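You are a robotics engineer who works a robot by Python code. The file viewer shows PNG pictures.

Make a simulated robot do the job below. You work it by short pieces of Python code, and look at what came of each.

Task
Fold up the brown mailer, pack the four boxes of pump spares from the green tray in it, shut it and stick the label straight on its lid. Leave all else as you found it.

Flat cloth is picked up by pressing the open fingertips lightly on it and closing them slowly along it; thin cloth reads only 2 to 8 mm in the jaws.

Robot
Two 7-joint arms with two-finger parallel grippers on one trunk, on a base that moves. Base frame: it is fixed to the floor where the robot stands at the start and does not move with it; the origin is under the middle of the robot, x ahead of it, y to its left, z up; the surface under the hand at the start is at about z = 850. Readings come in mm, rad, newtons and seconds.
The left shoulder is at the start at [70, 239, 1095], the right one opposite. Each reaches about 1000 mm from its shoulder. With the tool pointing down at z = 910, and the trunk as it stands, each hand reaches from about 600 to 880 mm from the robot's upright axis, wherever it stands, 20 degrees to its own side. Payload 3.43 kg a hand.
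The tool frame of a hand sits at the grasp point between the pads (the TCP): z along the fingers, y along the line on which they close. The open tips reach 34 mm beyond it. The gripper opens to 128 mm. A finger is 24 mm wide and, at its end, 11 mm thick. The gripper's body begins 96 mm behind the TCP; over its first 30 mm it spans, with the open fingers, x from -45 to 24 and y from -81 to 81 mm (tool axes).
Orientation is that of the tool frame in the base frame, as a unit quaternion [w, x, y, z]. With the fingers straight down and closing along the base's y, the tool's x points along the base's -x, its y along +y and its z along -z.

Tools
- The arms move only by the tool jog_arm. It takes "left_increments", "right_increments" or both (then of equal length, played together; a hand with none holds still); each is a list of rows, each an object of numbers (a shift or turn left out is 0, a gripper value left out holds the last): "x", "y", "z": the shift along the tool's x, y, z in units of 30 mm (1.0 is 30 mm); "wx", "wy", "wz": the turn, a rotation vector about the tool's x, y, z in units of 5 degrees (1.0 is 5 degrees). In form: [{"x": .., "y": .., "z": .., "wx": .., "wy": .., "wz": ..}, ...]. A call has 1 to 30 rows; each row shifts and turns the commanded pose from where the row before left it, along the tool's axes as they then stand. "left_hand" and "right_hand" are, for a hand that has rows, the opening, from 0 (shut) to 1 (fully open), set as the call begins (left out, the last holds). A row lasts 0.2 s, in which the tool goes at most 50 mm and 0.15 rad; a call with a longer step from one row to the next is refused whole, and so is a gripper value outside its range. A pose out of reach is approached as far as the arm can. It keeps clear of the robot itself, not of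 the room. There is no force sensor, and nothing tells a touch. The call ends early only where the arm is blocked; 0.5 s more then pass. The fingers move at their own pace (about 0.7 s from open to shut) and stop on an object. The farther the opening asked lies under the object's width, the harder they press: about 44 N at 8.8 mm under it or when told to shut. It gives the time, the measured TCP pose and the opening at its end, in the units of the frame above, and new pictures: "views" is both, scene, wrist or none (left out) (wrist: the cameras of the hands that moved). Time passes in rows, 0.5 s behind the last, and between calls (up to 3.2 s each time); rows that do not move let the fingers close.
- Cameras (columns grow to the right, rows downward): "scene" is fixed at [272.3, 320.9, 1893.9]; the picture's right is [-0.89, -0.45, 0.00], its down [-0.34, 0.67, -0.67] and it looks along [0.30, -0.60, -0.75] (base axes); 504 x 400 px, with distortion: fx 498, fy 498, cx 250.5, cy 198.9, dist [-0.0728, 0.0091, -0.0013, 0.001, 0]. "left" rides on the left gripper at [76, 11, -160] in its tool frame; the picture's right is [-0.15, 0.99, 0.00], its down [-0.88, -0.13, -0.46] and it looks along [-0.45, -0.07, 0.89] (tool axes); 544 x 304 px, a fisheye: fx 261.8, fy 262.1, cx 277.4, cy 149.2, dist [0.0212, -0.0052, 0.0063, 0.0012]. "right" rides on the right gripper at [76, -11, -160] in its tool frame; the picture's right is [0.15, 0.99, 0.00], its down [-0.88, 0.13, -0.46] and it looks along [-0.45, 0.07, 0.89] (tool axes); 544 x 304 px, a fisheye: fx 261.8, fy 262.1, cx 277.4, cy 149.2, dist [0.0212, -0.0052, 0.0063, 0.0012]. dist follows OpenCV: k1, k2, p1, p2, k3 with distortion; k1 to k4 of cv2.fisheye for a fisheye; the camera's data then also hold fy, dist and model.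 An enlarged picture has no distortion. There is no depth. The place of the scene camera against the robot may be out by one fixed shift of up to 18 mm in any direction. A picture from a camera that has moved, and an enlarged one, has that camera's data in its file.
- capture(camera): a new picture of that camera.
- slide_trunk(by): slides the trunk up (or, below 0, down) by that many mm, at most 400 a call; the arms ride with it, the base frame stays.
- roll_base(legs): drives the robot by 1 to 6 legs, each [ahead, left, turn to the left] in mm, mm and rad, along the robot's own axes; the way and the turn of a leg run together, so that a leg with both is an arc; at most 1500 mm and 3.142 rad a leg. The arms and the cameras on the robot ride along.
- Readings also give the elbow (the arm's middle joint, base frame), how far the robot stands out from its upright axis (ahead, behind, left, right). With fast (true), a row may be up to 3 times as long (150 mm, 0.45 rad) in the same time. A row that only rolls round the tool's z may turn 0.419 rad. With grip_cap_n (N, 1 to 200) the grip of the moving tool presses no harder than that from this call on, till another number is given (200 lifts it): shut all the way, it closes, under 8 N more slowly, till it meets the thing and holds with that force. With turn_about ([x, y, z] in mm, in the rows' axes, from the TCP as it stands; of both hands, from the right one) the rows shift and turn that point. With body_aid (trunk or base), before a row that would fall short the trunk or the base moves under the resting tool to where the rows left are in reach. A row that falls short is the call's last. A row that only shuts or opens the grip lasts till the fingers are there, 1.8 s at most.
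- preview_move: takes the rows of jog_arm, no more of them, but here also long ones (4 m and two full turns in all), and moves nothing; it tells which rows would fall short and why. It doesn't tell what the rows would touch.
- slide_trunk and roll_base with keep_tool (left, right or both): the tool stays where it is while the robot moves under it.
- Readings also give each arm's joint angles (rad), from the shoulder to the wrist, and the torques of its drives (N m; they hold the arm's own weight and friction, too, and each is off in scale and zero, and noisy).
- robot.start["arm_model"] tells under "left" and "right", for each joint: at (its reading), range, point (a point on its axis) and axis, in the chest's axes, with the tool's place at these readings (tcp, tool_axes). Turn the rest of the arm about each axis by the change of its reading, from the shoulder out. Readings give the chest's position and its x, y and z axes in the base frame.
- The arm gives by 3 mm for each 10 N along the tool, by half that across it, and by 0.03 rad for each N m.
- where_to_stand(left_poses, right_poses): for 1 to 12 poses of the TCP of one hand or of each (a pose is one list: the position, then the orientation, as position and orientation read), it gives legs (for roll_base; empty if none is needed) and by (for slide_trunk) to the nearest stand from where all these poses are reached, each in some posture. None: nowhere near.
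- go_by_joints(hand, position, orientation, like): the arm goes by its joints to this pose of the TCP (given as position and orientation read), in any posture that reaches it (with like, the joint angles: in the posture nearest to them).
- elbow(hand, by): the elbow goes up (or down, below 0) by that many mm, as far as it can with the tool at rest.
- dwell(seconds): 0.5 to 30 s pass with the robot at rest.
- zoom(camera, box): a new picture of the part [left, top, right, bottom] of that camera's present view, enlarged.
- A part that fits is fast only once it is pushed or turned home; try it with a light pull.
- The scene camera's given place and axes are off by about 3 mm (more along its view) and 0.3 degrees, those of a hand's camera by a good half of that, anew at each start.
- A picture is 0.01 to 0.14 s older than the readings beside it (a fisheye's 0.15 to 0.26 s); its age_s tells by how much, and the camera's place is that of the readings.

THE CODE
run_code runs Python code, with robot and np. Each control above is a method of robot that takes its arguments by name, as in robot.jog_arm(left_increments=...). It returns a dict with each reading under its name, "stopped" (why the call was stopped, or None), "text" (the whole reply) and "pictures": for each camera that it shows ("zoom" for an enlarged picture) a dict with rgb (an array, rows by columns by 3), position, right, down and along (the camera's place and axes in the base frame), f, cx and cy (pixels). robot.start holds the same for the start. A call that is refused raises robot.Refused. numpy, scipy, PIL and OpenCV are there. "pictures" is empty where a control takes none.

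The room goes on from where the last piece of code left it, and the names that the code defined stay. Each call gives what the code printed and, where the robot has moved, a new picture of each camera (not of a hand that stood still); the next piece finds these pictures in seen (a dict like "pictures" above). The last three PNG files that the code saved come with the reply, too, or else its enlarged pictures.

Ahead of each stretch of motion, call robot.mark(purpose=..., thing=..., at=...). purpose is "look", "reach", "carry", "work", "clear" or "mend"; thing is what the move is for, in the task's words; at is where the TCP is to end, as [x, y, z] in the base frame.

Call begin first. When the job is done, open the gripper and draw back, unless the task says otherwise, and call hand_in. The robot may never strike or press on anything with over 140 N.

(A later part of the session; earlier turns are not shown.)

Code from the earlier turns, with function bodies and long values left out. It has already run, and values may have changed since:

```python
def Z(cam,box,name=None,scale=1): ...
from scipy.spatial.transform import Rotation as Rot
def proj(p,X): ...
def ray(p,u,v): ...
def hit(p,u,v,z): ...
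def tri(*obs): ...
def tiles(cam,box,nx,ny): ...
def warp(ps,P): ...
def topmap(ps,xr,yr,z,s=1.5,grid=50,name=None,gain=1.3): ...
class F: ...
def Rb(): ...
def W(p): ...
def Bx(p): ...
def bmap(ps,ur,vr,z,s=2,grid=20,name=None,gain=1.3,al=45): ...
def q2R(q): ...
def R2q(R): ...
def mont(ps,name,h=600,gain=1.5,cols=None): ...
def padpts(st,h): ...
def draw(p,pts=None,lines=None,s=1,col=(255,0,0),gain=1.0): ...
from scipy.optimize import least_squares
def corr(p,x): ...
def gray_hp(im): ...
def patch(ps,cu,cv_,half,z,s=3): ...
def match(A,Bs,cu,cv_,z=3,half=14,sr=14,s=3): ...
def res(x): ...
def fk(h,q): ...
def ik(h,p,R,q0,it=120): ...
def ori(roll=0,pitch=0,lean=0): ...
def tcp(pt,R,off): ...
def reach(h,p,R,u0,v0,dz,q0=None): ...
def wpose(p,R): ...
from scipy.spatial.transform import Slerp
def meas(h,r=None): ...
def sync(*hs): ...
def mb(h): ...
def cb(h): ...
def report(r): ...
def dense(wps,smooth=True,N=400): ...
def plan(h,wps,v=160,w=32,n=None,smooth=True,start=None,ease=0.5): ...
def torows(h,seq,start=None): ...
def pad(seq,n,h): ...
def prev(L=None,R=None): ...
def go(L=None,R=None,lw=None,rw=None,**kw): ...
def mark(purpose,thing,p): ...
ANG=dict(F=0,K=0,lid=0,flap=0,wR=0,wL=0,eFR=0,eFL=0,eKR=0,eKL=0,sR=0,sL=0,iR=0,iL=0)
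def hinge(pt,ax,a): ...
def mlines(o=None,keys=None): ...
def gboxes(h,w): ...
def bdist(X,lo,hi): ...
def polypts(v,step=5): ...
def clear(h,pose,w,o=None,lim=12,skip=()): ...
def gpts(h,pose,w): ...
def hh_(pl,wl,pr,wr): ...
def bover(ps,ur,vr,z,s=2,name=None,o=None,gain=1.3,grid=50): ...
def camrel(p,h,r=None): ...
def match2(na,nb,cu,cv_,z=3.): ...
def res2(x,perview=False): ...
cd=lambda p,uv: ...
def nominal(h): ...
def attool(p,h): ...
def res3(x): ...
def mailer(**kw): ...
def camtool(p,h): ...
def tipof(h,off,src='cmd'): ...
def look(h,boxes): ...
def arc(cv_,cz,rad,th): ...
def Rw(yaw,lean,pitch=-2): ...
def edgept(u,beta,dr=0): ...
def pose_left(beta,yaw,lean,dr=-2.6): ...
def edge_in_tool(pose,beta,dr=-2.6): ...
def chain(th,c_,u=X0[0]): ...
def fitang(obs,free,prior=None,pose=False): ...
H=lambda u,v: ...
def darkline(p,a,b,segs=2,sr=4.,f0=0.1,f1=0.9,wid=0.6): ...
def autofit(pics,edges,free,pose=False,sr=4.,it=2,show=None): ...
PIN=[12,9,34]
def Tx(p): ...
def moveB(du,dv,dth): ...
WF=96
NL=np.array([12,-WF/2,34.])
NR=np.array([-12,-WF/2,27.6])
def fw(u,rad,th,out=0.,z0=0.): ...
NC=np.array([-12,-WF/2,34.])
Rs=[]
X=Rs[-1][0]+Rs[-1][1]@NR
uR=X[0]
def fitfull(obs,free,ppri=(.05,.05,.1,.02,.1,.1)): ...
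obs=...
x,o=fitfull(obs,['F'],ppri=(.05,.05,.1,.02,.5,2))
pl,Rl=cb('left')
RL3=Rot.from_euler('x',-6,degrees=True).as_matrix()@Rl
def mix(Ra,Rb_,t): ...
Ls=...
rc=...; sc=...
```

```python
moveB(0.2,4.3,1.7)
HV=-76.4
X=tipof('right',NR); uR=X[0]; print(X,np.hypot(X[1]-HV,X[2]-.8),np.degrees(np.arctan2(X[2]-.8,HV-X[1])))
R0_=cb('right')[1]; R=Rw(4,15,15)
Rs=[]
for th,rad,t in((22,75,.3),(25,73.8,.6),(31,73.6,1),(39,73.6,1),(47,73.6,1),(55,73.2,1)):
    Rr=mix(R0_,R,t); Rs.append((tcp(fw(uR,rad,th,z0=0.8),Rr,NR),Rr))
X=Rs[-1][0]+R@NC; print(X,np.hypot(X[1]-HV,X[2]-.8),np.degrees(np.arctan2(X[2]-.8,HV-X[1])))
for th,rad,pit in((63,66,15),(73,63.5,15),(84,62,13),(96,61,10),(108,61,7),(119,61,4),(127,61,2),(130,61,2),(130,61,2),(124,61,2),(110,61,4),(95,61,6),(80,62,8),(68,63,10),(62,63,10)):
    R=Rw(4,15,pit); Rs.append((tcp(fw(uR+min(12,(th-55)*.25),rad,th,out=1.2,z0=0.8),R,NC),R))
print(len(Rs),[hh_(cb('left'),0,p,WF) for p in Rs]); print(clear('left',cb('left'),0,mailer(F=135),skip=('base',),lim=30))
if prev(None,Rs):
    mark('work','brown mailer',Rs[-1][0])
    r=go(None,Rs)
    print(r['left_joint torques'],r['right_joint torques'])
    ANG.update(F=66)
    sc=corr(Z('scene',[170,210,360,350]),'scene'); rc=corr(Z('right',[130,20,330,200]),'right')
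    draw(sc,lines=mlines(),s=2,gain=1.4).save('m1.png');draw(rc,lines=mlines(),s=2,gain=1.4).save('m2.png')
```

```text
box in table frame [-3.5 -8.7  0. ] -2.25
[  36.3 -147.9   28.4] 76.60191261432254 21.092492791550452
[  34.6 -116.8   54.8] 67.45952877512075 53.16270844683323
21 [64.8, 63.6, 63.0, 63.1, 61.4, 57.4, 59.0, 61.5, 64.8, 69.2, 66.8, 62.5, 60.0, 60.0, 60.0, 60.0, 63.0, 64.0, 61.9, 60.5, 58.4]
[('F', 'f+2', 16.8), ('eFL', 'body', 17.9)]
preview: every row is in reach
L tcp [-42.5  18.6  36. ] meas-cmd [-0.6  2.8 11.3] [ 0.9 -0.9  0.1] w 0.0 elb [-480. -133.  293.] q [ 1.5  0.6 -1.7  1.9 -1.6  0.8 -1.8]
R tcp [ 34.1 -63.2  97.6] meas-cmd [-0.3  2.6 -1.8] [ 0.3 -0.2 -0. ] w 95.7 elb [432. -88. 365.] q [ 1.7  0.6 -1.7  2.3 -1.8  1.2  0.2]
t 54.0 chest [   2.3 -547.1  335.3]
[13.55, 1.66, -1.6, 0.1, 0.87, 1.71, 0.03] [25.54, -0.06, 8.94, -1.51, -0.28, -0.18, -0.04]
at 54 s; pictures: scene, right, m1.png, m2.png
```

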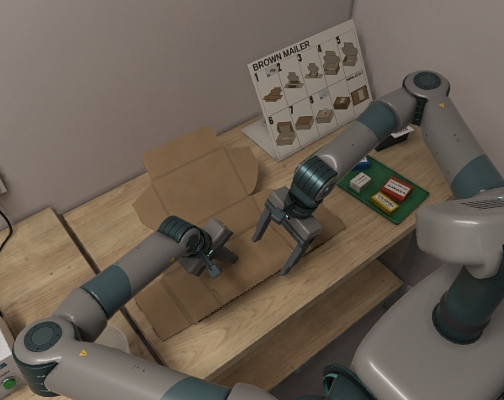

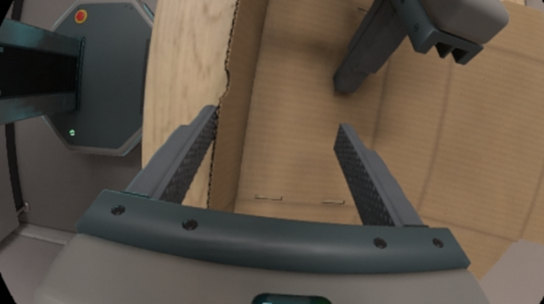

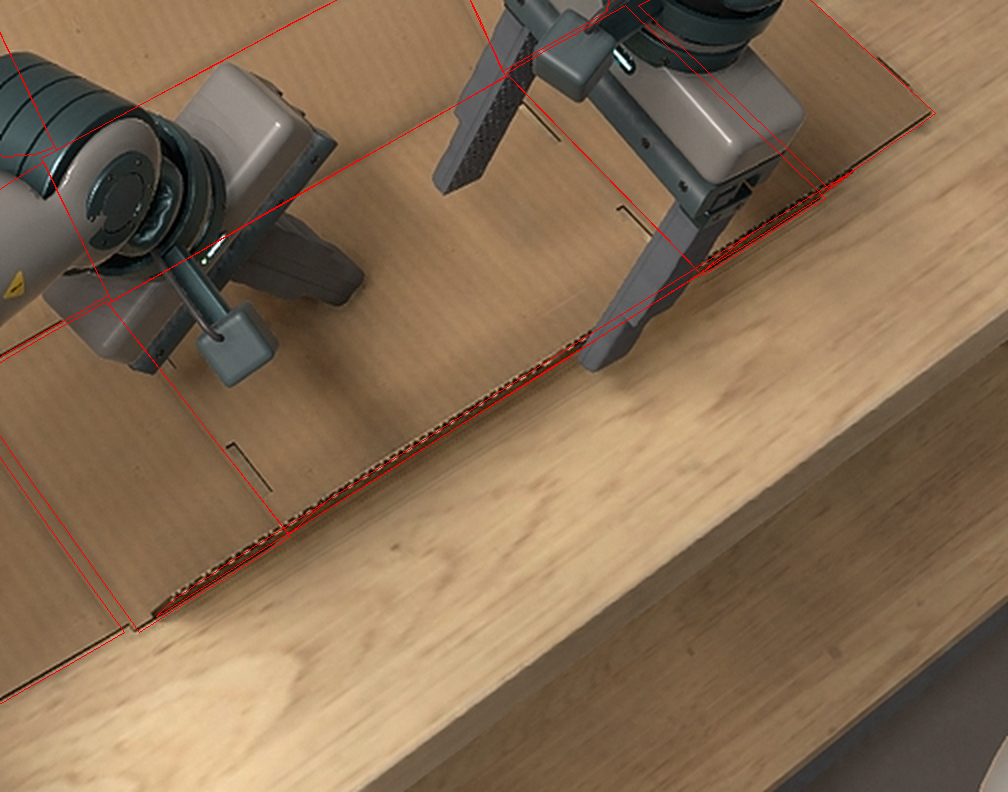

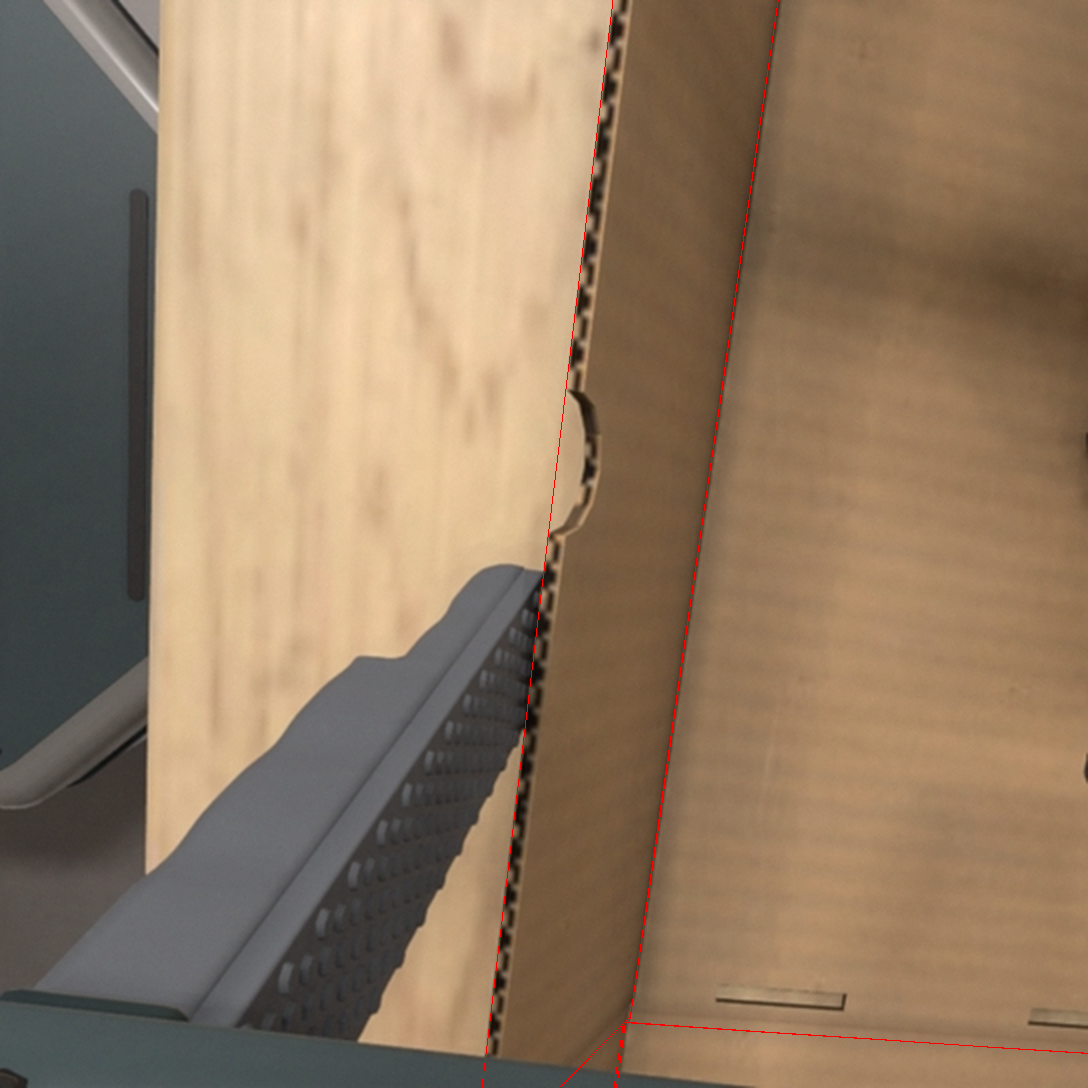

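```python
uF=uR+12
def sweepF(ths):
    out=[]
    for th in ths:
        R=Rw(4,15,np.interp(th,[60,130],[10,2])); out.append((tcp(fw(uF,61,th,out=1.2,z0=0.8),R,NC),R))
    return out
Rs=sweepF([72,90,110,128,141,148,151,151,144,126,104,84,72,68])
print([hh_(cb('left'),0,p,WF) for p in Rs]); print([clear('left',mb('left'),0,mailer(F=a),skip=('base',),lim=30) for a in(140,153,165)], clear('right',Rs[6],WF,mailer(F=151)))
if prev(None,Rs):
    mark('work','brown mailer',Rs[-1][0])
    r=go(None,Rs)
    ANG.update(F=80)
    sc=corr(Z('scene',[170,210,360,350]),'scene'); rc=corr(Z('right',[130,20,330,200]),'right')
    draw(sc,lines=mlines(),s=2,gain=1.4).save('m1.png');draw(rc,lines=mlines(),s=2,gain=1.4).save('m2.png')
```

```text
[66.0, 66.0, 63.3, 60.2, 60.8, 59.5, 58.2, 58.2, 61.2, 60.5, 64.6, 66.0, 66.0, 66.0]
[[('F', 'f+1', 18.6)], [('F', 'f+1', 10.6)], [('F', 'f+1', 6.7)]] [('F', 'f-0', 1.9)]
preview: every row is in reach
L tcp [-42.4  18.5  36. ] meas-cmd [-0.5  2.7 11.3] [ 0.9 -0.9  0.1] w 0.0 elb [-480. -136.  291.] q [ 1.5  0.6 -1.7  1.9 -1.6  0.8 -1.8]
R tcp [ 44.  -57.2  99.6] meas-cmd [-0.4  1.3 -0.2] [ 0.2 -0.2 -0. ] w 95.7 elb [441. -92. 374.] q [ 1.7  0.6 -1.7  2.3 -1.7  1.2  0.1]
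t 57.2 chest [   0.5 -545.7  333.6]
at 57 s; pictures: scene, right, m1.png, m2.png
```

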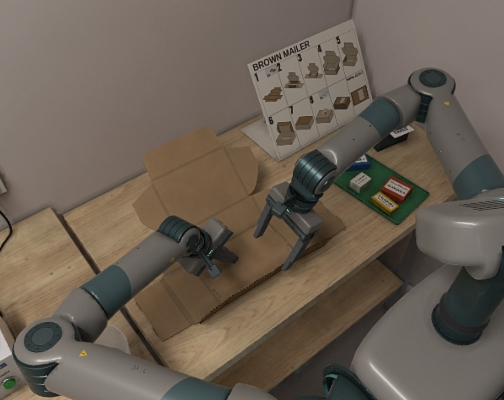

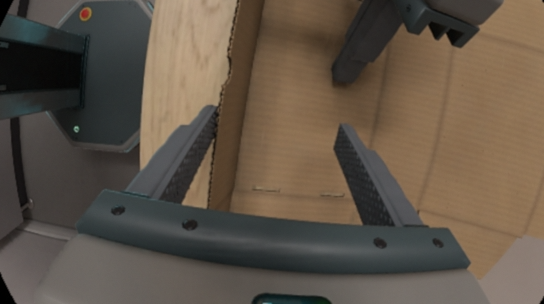

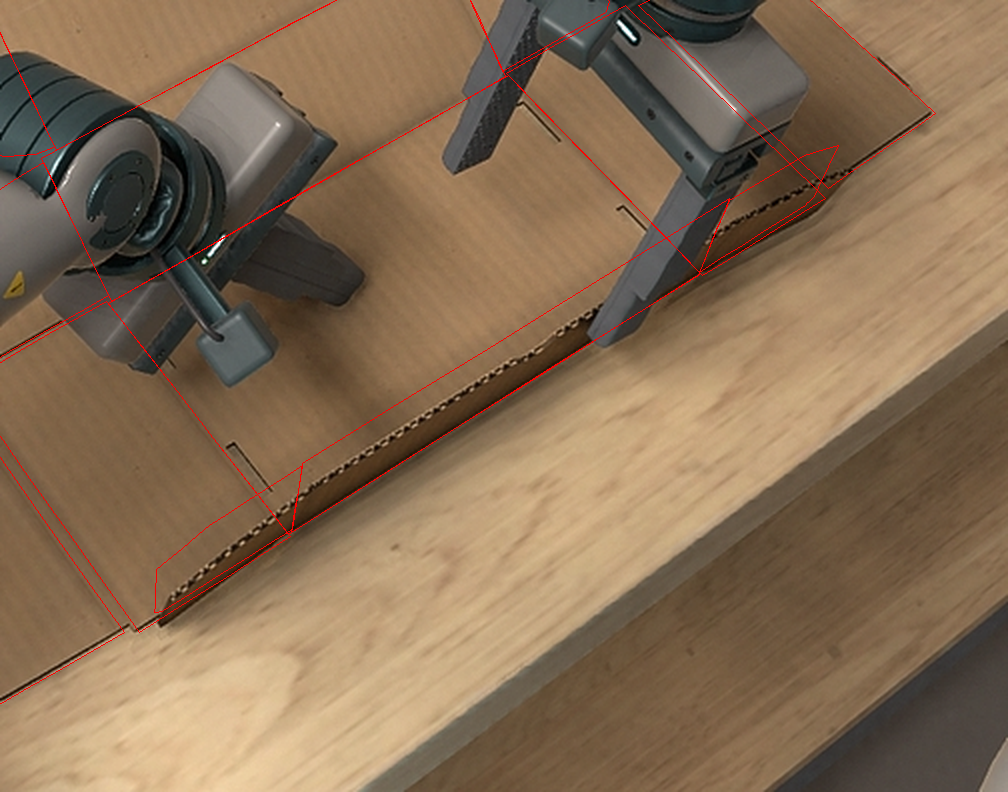

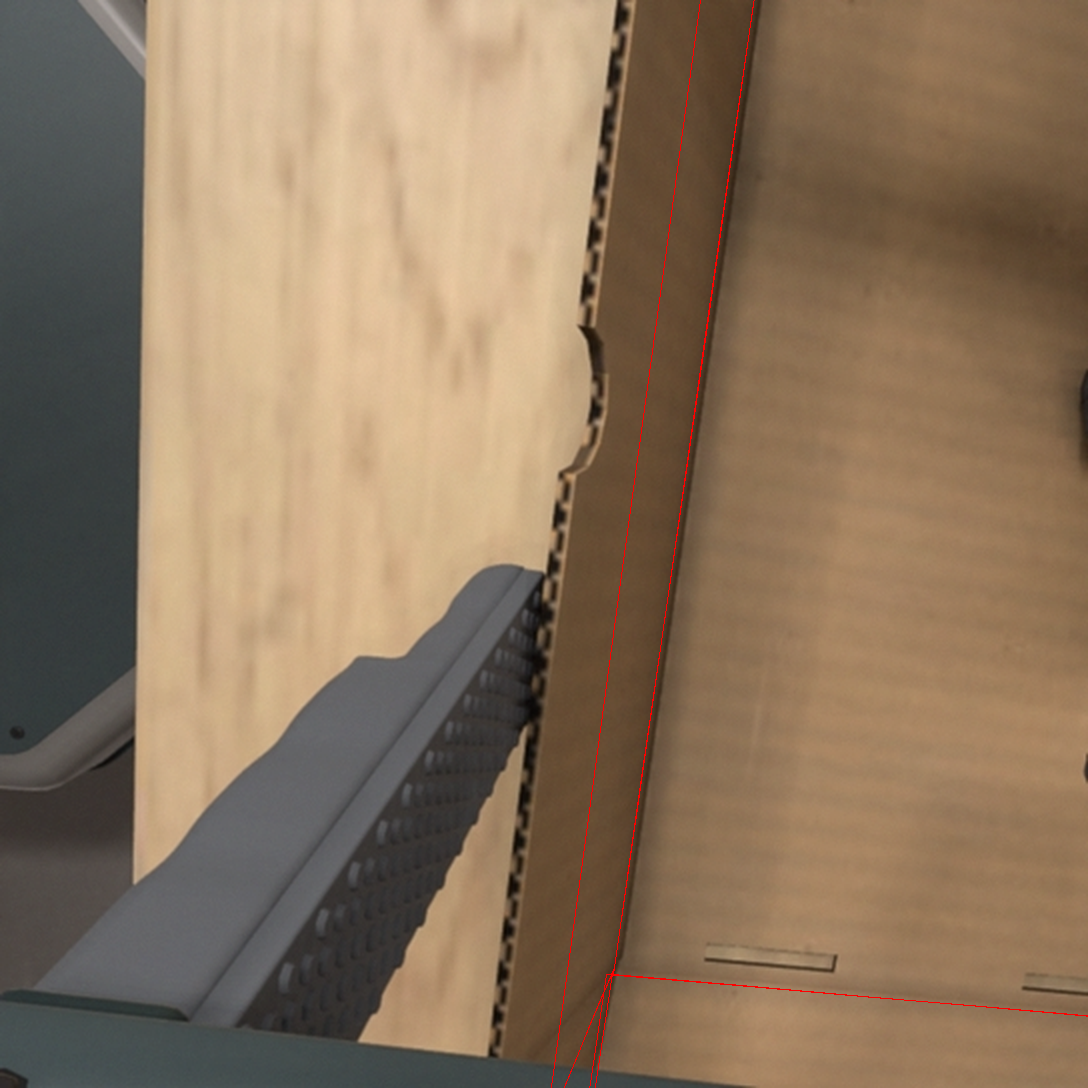

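```python
def nc(w): return np.array([-12,-w/2,34.])
Rs=[]
for th,w_ in((74,90),(92,60),(112,30),(130,10),(146,0),(160,0),(170,0),(175,0)):
    R=Rw(4,15,np.interp(th,[60,130,175],[10,2,-2])); Rs.append((tcp(fw(uF+6,61,th,out=1.2,z0=0.8),R,nc(w_)),R))
print([p.round(0).tolist() for p,_ in Rs]); print([hh_(cb('left'),0,p,40) for p in Rs]); print(clear('left',mb('left'),0,mailer(F=178),skip=('base',),lim=30), clear('right',Rs[-1],0,mailer(F=176)))
```

```text
[[50.0, -55.0, 101.0], [50.0, -50.0, 101.0], [51.0, -42.0, 95.0], [51.0, -35.0, 84.0], [52.0, -27.0, 72.0], [51.0, -19.0, 59.0], [51.0, -16.0, 49.0], [51.0, -15.0, 43.0]]
[73.8, 71.7, 66.7, 60.2, 55.3, 50.1, 45.3, 43.7]
[('F', 'f+0', 8.2)] [('base', 'f+0', 6.2), ('F', 'f+0', 1.9)]
at 57 s; pictures: none, as the robot has not moved
```

```python
def sweepF0(ths,rad=61):
    out=[]
    for th in ths:
        R=Rw(4,15,np.interp(th,[100,130,175],[8,4,-2])); out.append((tcp(fw(uF+6,rad,th,out=1.2,z0=0.8),R,nc(0)),R))
    return out
Rs=sweepF0([108,116,132,148,162,172,177])
print(cb('right')[0],[p.round(0).tolist() for p,_ in Rs])
if prev(None,Rs):
    mark('work','brown mailer',Rs[-1][0])
    r=go(None,Rs,rw=0)
    print(r['right_joint torques'],tipof('right',nc(0),'m'))
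    ANG.update(F=175)
    sc=corr(Z('scene',[170,210,360,350]),'scene'); rc=corr(Z('right',[130,0,400,200]),'right')
    draw(sc,lines=mlines(),s=2,gain=1.4).save('m1.png');draw(rc,lines=mlines(),s=2,gain=1.4).save('m2.png')
```

```text
[ 44.4 -58.5  99.8] [[52.0, -63.0, 95.0], [52.0, -54.0, 92.0], [52.0, -39.0, 83.0], [52.0, -26.0, 70.0], [51.0, -19.0, 57.0], [51.0, -15.0, 46.0], [51.0, -15.0, 41.0]]
preview: every row is in reach
L tcp [-43.5  18.7  34.4] meas-cmd [-1.6  2.8  9.7] [ 1.  -0.9  0.2] w 0.0 elb [-475. -134.  291.] q [ 1.4  0.6 -1.7  1.9 -1.6  0.8 -1.8]
R tcp [ 51.3 -10.2  63.2] meas-cmd [-0.1  4.3 22.1] [-0.8 -0.5 -1.6] w 17.2 elb [434. -86. 345.] q [ 1.6  0.6 -1.7  1.9 -1.5  1.2 -0.2]
t 59.2 chest [   1.9 -549.7  338.6]
[4.33, -3.78, -8.56, -0.18, -1.3, 1.62, -1.12] [ 54.4 -11.8  27.3]
at 60 s; pictures: scene, right, m1.png, m2.png
```

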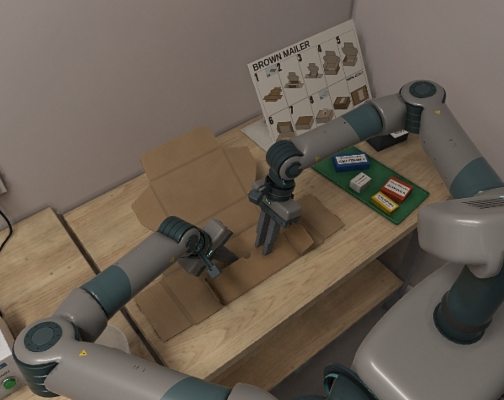

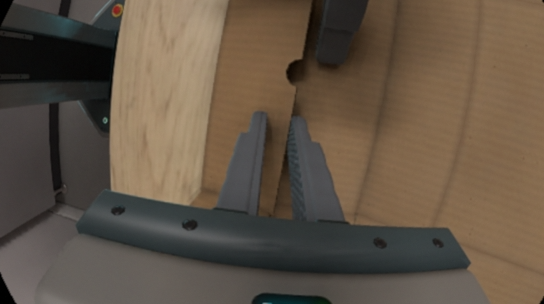

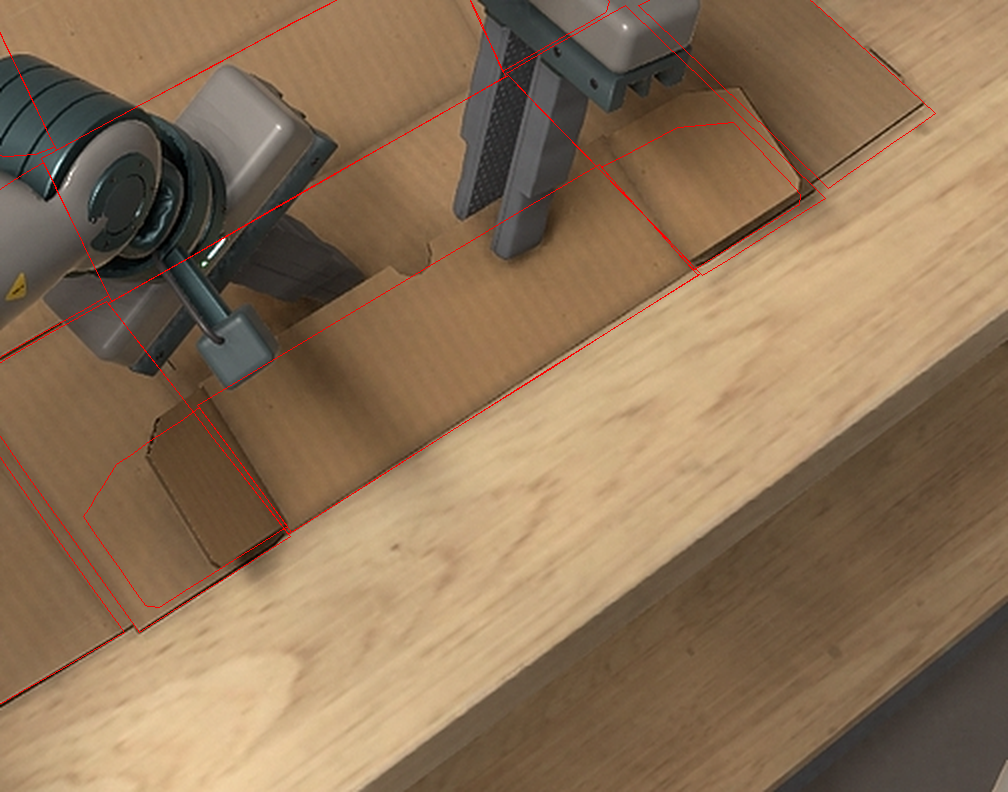

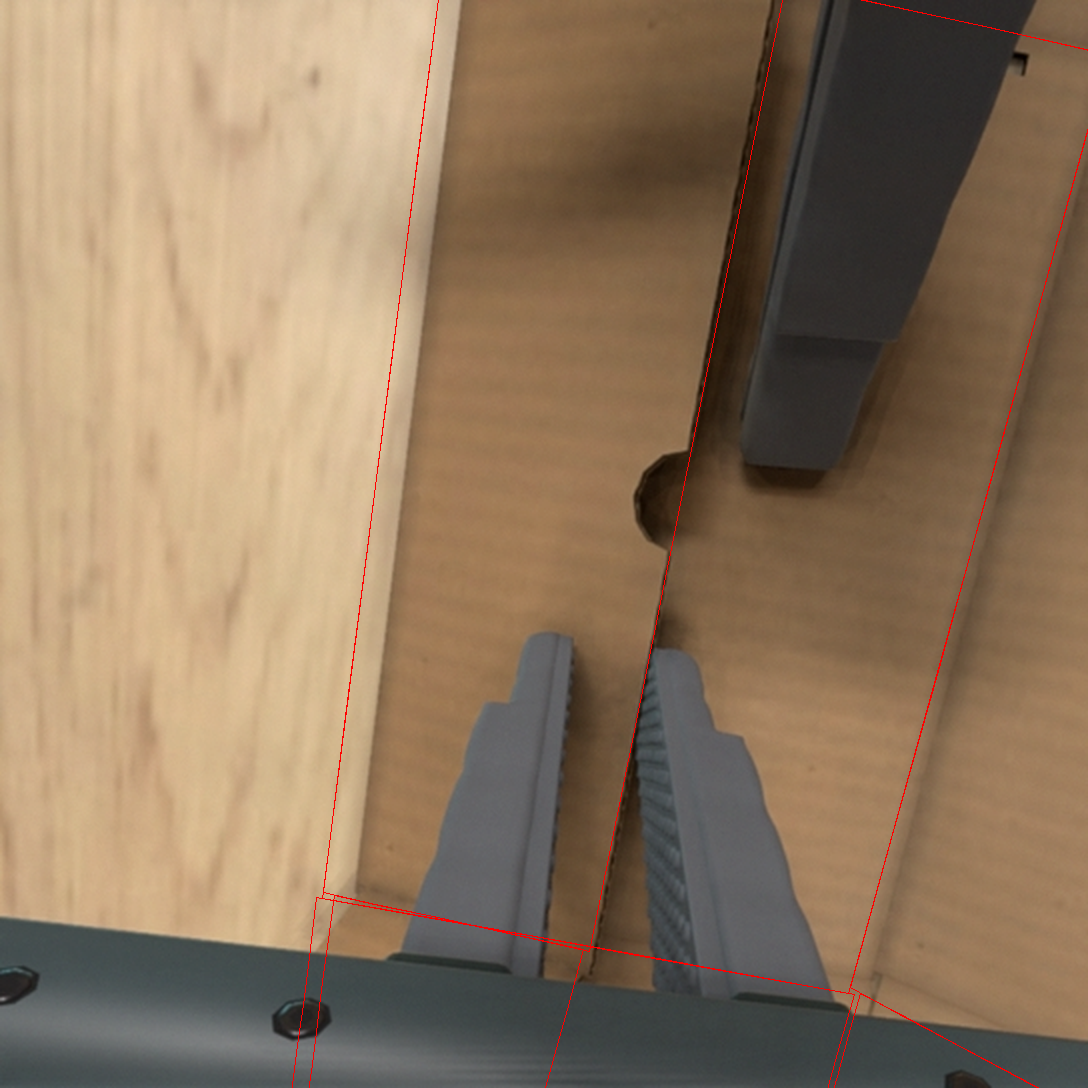

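```python
Rs=[]
for th in (165,152,136,118,100,84,72,64):
    R=Rw(4,15,np.interp(th,[60,100,130,175],[10,8,4,-2])); Rs.append((tcp(fw(uF+6,61,th,out=1.2,z0=0.8),R,nc(36)),R))
print(cb('right')[0],[p.round(0).tolist() for p,_ in Rs])
mark('clear','brown mailer',Rs[-1][0])
r=go(None,Rs,rw=36)
print(r['right_joint torques'],tipof('right',nc(36),'m'))
ANG.update(F=75)
sc=corr(Z('scene',[170,210,360,350]),'scene'); rc=corr(Z('right',[130,0,400,200]),'right'); lc=corr(Z('left',[60,0,540,200]),'left')
draw(sc,lines=mlines(),s=2,gain=1.4).save('m1.png');draw(rc,lines=mlines(),s=2,gain=1.4).save('m2.png');draw(lc,lines=mlines(),s=2,gain=1.4).save('m3.png')
```

```text
[ 51.4 -14.6  41.1] [[50.0, 0.0, 53.0], [50.0, -6.0, 67.0], [51.0, -17.0, 81.0], [51.0, -34.0, 93.0], [51.0, -54.0, 99.0], [51.0, -72.0, 100.0], [51.0, -84.0, 97.0], [51.0, -92.0, 94.0]]
L tcp [-43.4  18.8  34.5] meas-cmd [-1.5  3.   9.8] [ 0.8 -0.7  0. ] w 0.0 elb [-475. -137.  292.] q [ 1.4  0.6 -1.7  1.9 -1.6  0.8 -1.8]
R tcp [ 52.5 -92.4  92.5] meas-cmd [ 1.2  0.1 -1. ] [ 0.1 -0.4  0.2] w 36.4 elb [448. -95. 366.] q [ 1.7  0.6 -1.7  2.4 -1.8  1.2  0.2]
t 61.9 chest [   1.  -546.7  342.5]
[24.19, -1.41, 8.3, -1.36, -0.32, -0.03, 0.01] [  55.8 -104.1   54.1]
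at 62 s; pictures: scene, right, m1.png, m2.png, m3.png
```

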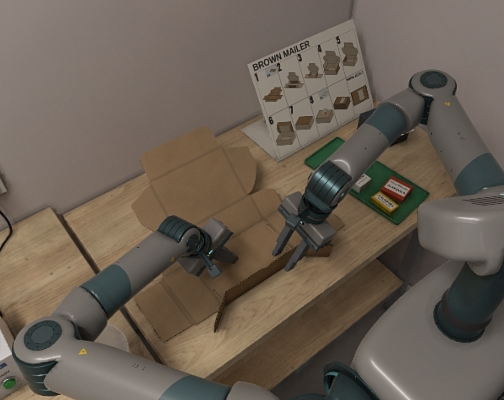

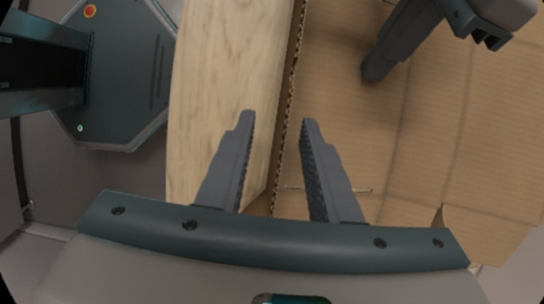

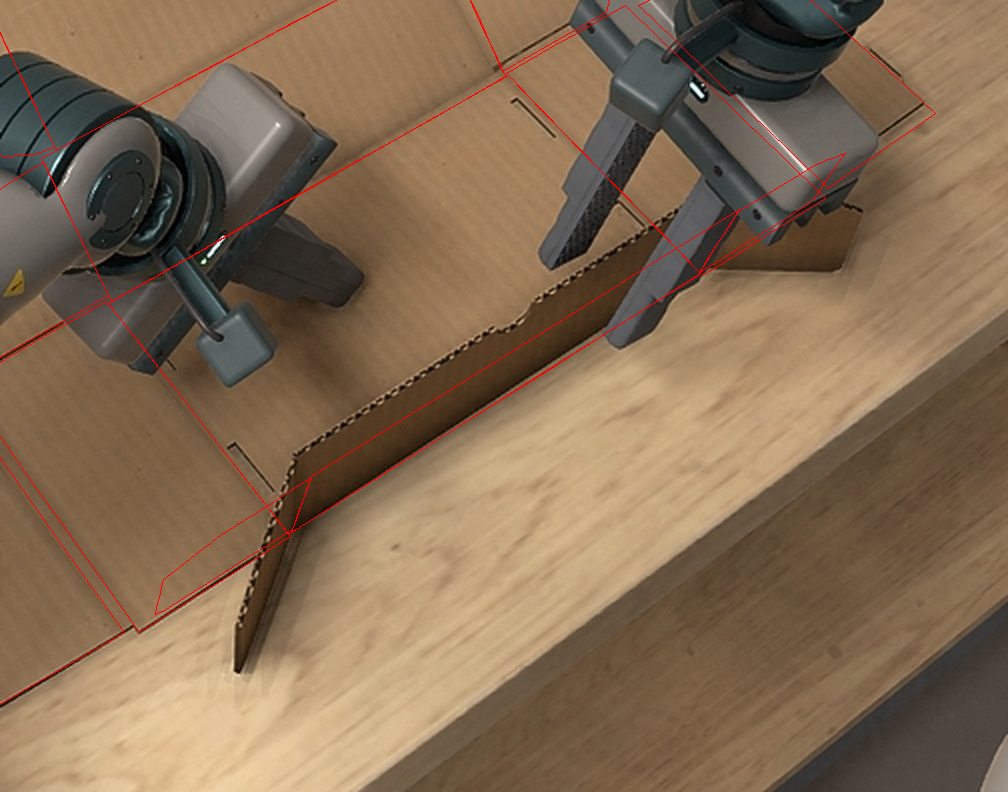

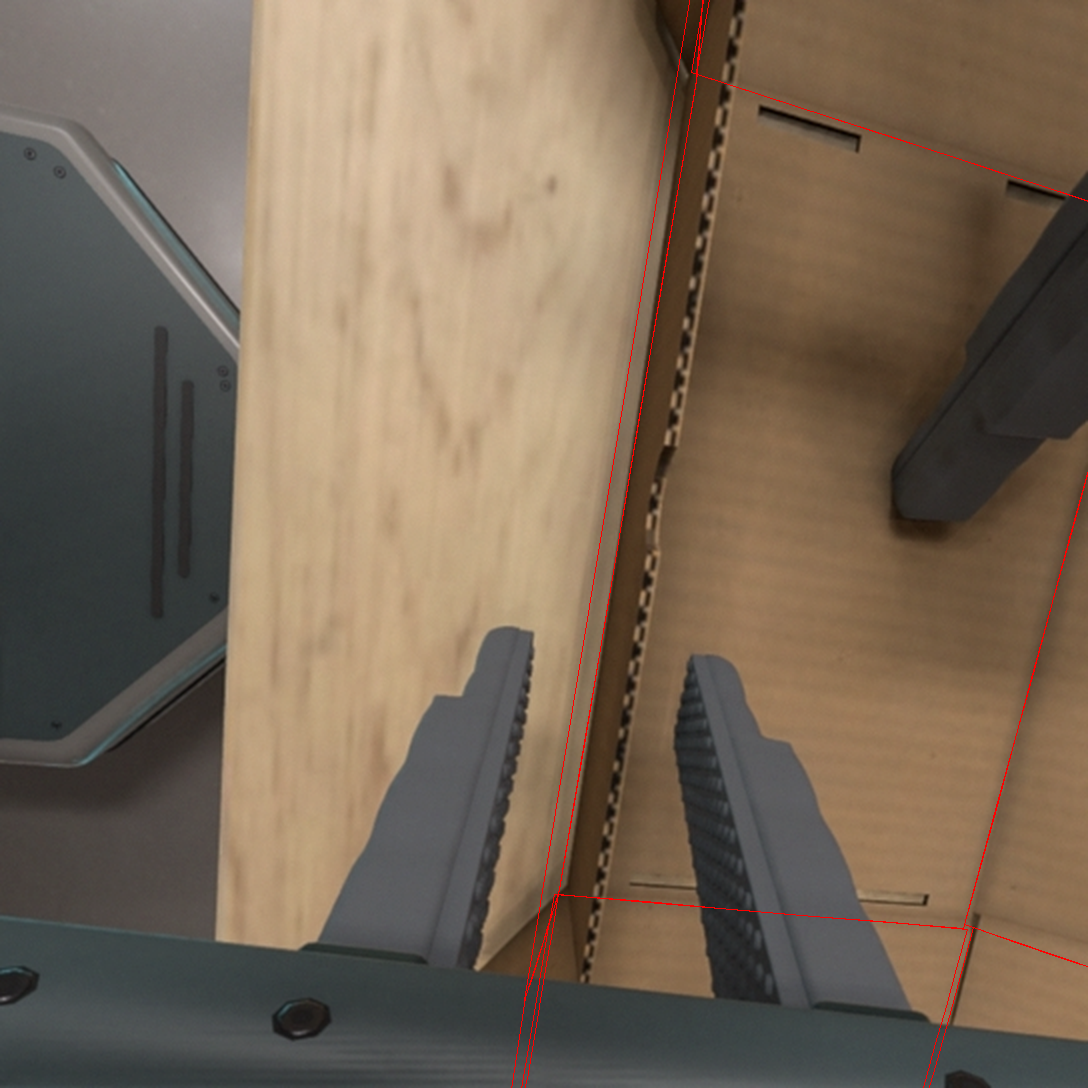

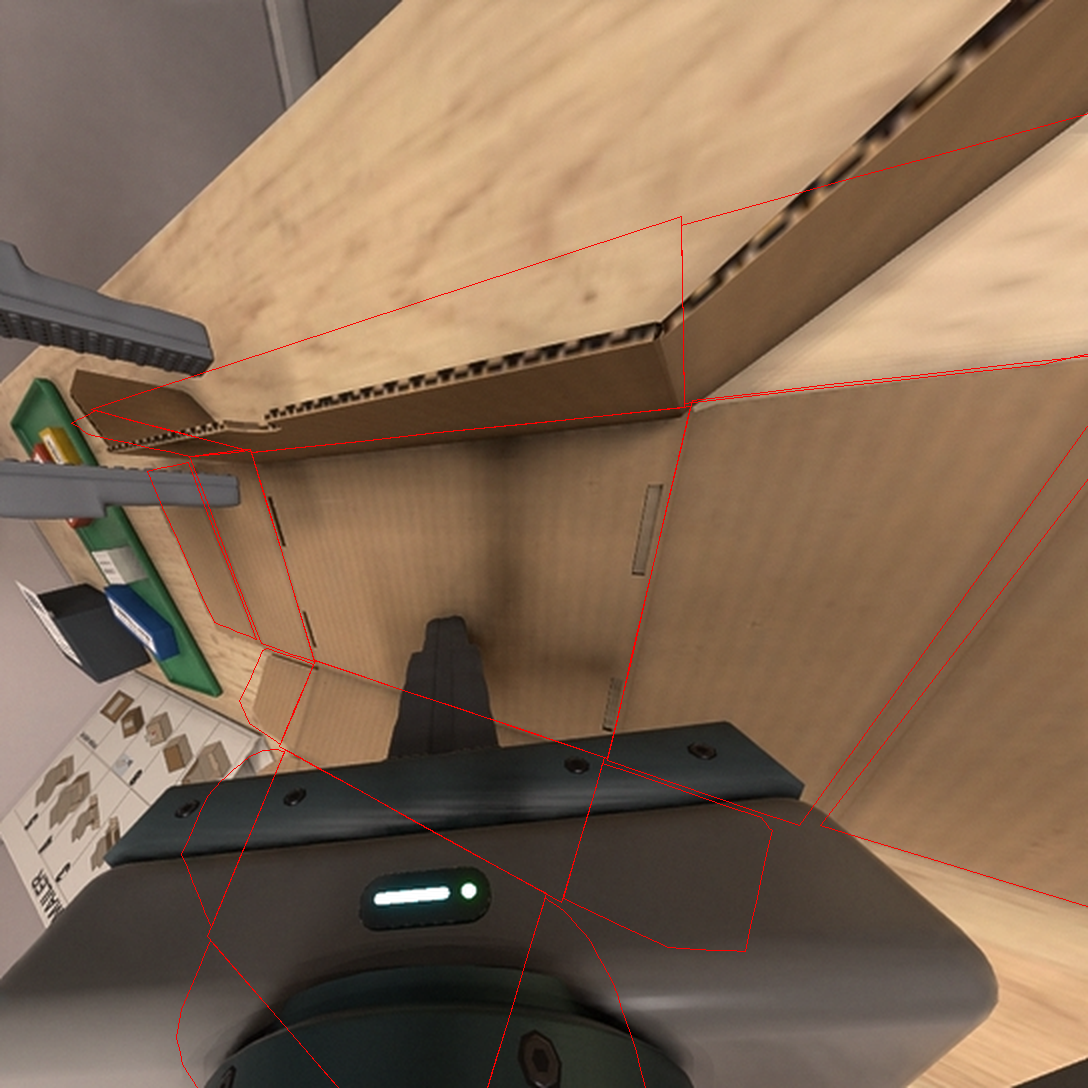

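```python
ANG.update(F=83,eFL=-45,eFR=-40)
obs=[(sc,'F',3,H(294,458)),(sc,'eFL',3,H(238,626)),(sc,'eFL',2,H(237,668)),(sc,'base',2,H(497,69)),(sc,'iR',1,H(923,103)),(sc,'sL',1,H(131,626)),(sc,'eFR',3,H(862,209)),(sc,'eFR',1,H(836,271)),(sc,'F',(2,3),H(650,226)),
(rc,'F',(2,3),H(733,50)),(rc,'F',(2,3),H(595,920)),(rc,'base',1,H(566,888)),(rc,'base',2,H(975,915)),(lc,'F',3,H(661,329)),(lc,'F',2,H(110,448)),(lc,'eFR',3,H(79,371)),(lc,'eFL',(4,5),H(900,115)),(lc,'base',0,H(692,406))]
x,o=fitfull(obs,['F','eFL','eFR'],ppri=(.05,.05,.1,2,2,2))
draw(sc,lines=mlines(o),s=2,gain=1.4).save('m1.png');draw(lc,lines=mlines(o),s=2,gain=1.4).save('m2.png')
mont([Z('scene',[200,300,240,340]),Z('scene',[295,235,340,275])],'m3.png',h=600,gain=1.5)
```

```text
{'F': 83.2, 'eFL': -36.6, 'eFR': -35.6, 'du': -3.2, 'dv': 2.9, 'yaw': 0.8, 'tilt': -0.2, 'roll': -0.3, 'dz': -0.0} res [ 0.4 -1.7  0.  -0.2 -0.6  2.1  0.3  2.2  0.4  2.6  3.   2.9  0.5  1.2 -3.2 -0.   1.3 -2.3 -1.5  2.3  1.3  0.2  2.5  0.2 -1.1 -1.4  0.5 -0.4  0.5 -0.1  0.4
  2.2]
at 62 s; pictures: m1.png, m2.png, m3.png
```

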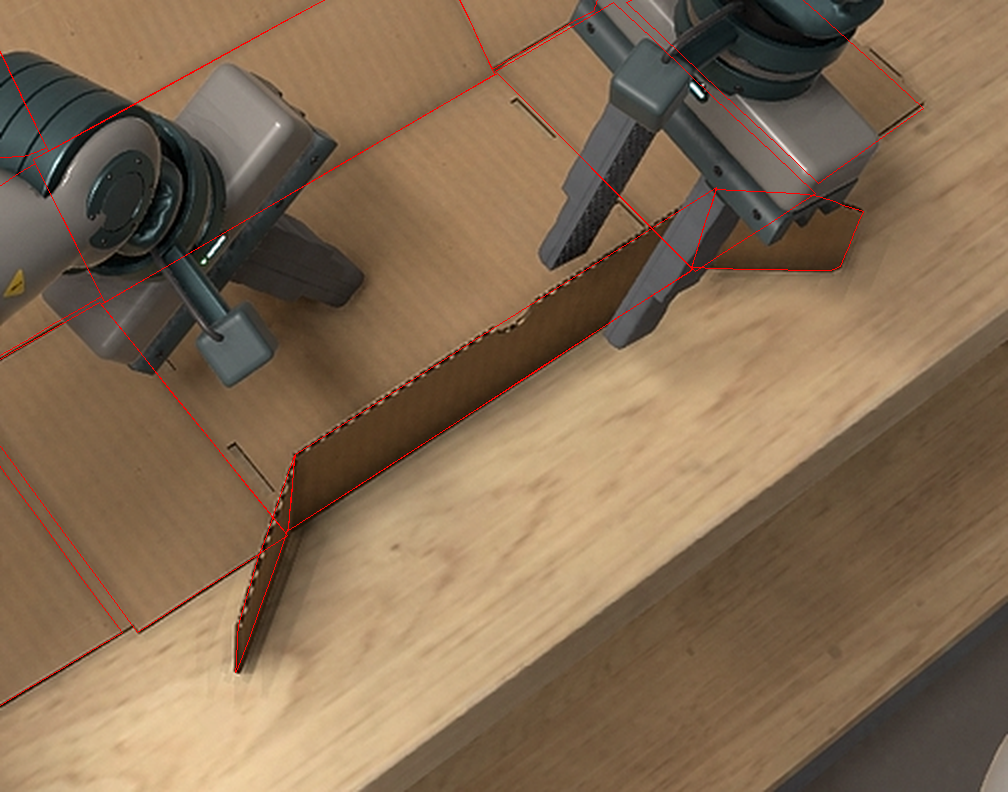

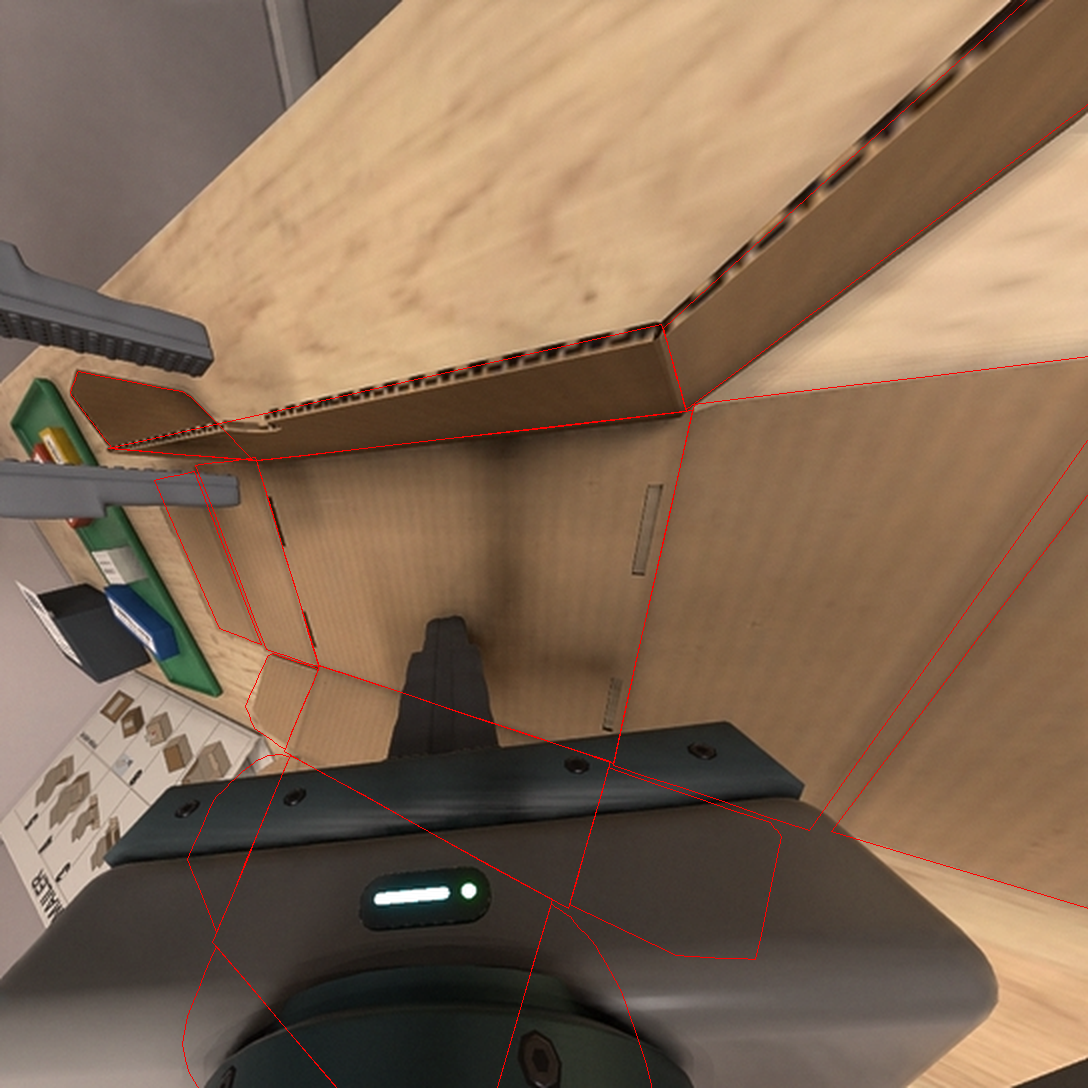

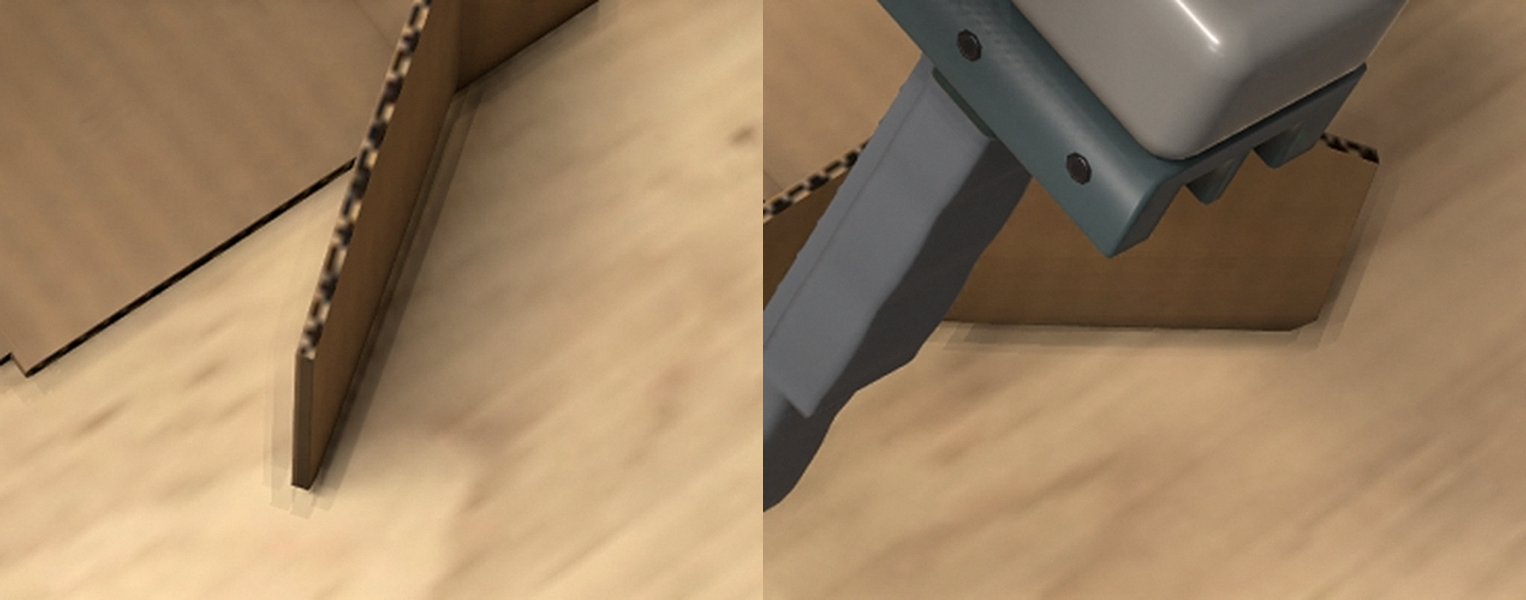

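```python
moveB(-2.2,2.6,0.8); ANG.update(F=83.2,eFL=-36,eFR=-36)
TIP=np.array([0,0,34.])
def earpost(side,front,gam,R,rho=52,z=22,wall=None,extra=0.):
    """closed fingertips touching the outer face of an ear folded by gam; returns the TCP pose"""
    s=1 if side=='R' else -1; k=('eF' if front else 'eK')+side
    kw={k:gam}; 
    if wall is not None: kw['F' if front else 'K']=wall
    e=mailer(**kw)[k]; up=e[5]-e[0]; up/=np.linalg.norm(up); dr=e[1]-e[0]; dr/=np.linalg.norm(dr)
    e2=mailer(**{**kw,k:gam-1})[k]; n=e2[1]-e[1]; n/=np.linalg.norm(n); n-=dr*(n@dr); n/=np.linalg.norm(n)
    X=e[0]+dr*rho+up*(z-4)
    sup=12*abs(n@R[:,0])+10.5*abs(n@R[:,1])+0.8+extra
    return tcp(X+n*sup,R,TIP),R
RP=Rw(0,15,3)
A=plan('right',[(tcp([58,-92,88],RP,TIP),RP),(tcp([110,-128,92],RP,TIP),RP)],v=130)
Bq=plan('right',[(tcp([128,-150,70],RP,TIP),RP),(tcp([132,-148,26],RP,TIP),RP)],v=120,start=A[-1])
Bq+=[earpost('R',True,g_,RP) for g_ in(-38,-20,0,22,44,64,82,95,100,100,92,76,62,55)]
print([ (p+R@TIP).round(0).tolist() for p,R in Bq]); print([clear('right',p,36,lim=4) for p in A],[clear('right',p,0,lim=4) for p in Bq[:6]])
if prev(None,A+Bq):
    mark('reach','brown mailer',Bq[3][0]); r=go(None,A)
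    mark('work','brown mailer',Bq[-1][0]); r=go(None,Bq,rw=0)
    ANG.update(eFR=60)
    sc=corr(Z('scene',[200,200,360,330]),'scene'); rc=corr(Z('right',[130,0,400,200]),'right'); lc=corr(Z('left',[60,0,300,160]),'left')
    draw(sc,lines=mlines(),s=2,gain=1.4).save('m1.png');draw(rc,lines=mlines(),s=2,gain=1.4).save('m2.png');draw(lc,lines=mlines(),s=2,gain=1.4).save('m3.png')
```

```text
box in table frame [-5.6 -6.   0. ] -1.45
[[116.0, -135.0, 88.0], [126.0, -148.0, 76.0], [130.0, -150.0, 56.0], [132.0, -149.0, 36.0], [132.0, -148.0, 26.0], [149.0, -123.0, 17.0], [162.0, -110.0, 18.0], [170.0, -90.0, 21.0], [172.0, -74.0, 23.0], [167.0, -55.0, 25.0], [155.0, -39.0, 27.0], [139.0, -30.0, 28.0], [127.0, -26.0, 28.0], [123.0, -26.0, 28.0], [123.0, -26.0, 28.0], [129.0, -27.0, 28.0], [145.0, -32.0, 27.0], [156.0, -41.0, 26.0], [161.0, -46.0, 26.0]]
[[], [], [], [], []] [[], [], [], [], [], [('eFR', 'f+1', -8.0)]]
preview: every row is in reach
L tcp [-40.9  16.7  34.5] meas-cmd [-1.4  2.9  9.8] [ 0.6 -0.6 -0.1] w 0.0 elb [-475. -133.  292.] q [ 1.4  0.6 -1.7  1.9 -1.6  0.8 -1.8]
R tcp [ 118.7 -129.   123.5] meas-cmd [-0.1  0.8 -1.3] [0.4 0.1 0.1] w 36.4 elb [ 517. -154.  383.] q [ 1.7  0.8 -1.7  2.4 -1.6  1.2  0.1]
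t 63.3 chest [  -2.1 -549.5  341.2]
L tcp [-40.8  16.6  34.5] meas-cmd [-1.3  2.8  9.8] [ 0.6 -0.6 -0.1] w 0.0 elb [-478. -130.  292.] q [ 1.5  0.6 -1.7  1.9 -1.6  0.8 -1.8]
R tcp [171.4 -47.6  56.6] meas-cmd [ 1.5  0.1 -2.1] [0.4 0.1 0.1] w 0.0 elb [ 546. -178.  345.] q [ 1.6  0.9 -1.8  2.2 -1.6  1.1 -0.3]
t 67.5 chest [  -3.6 -549.   337.1]
at 67 s; pictures: scene, right, m1.png, m2.png, m3.png
```

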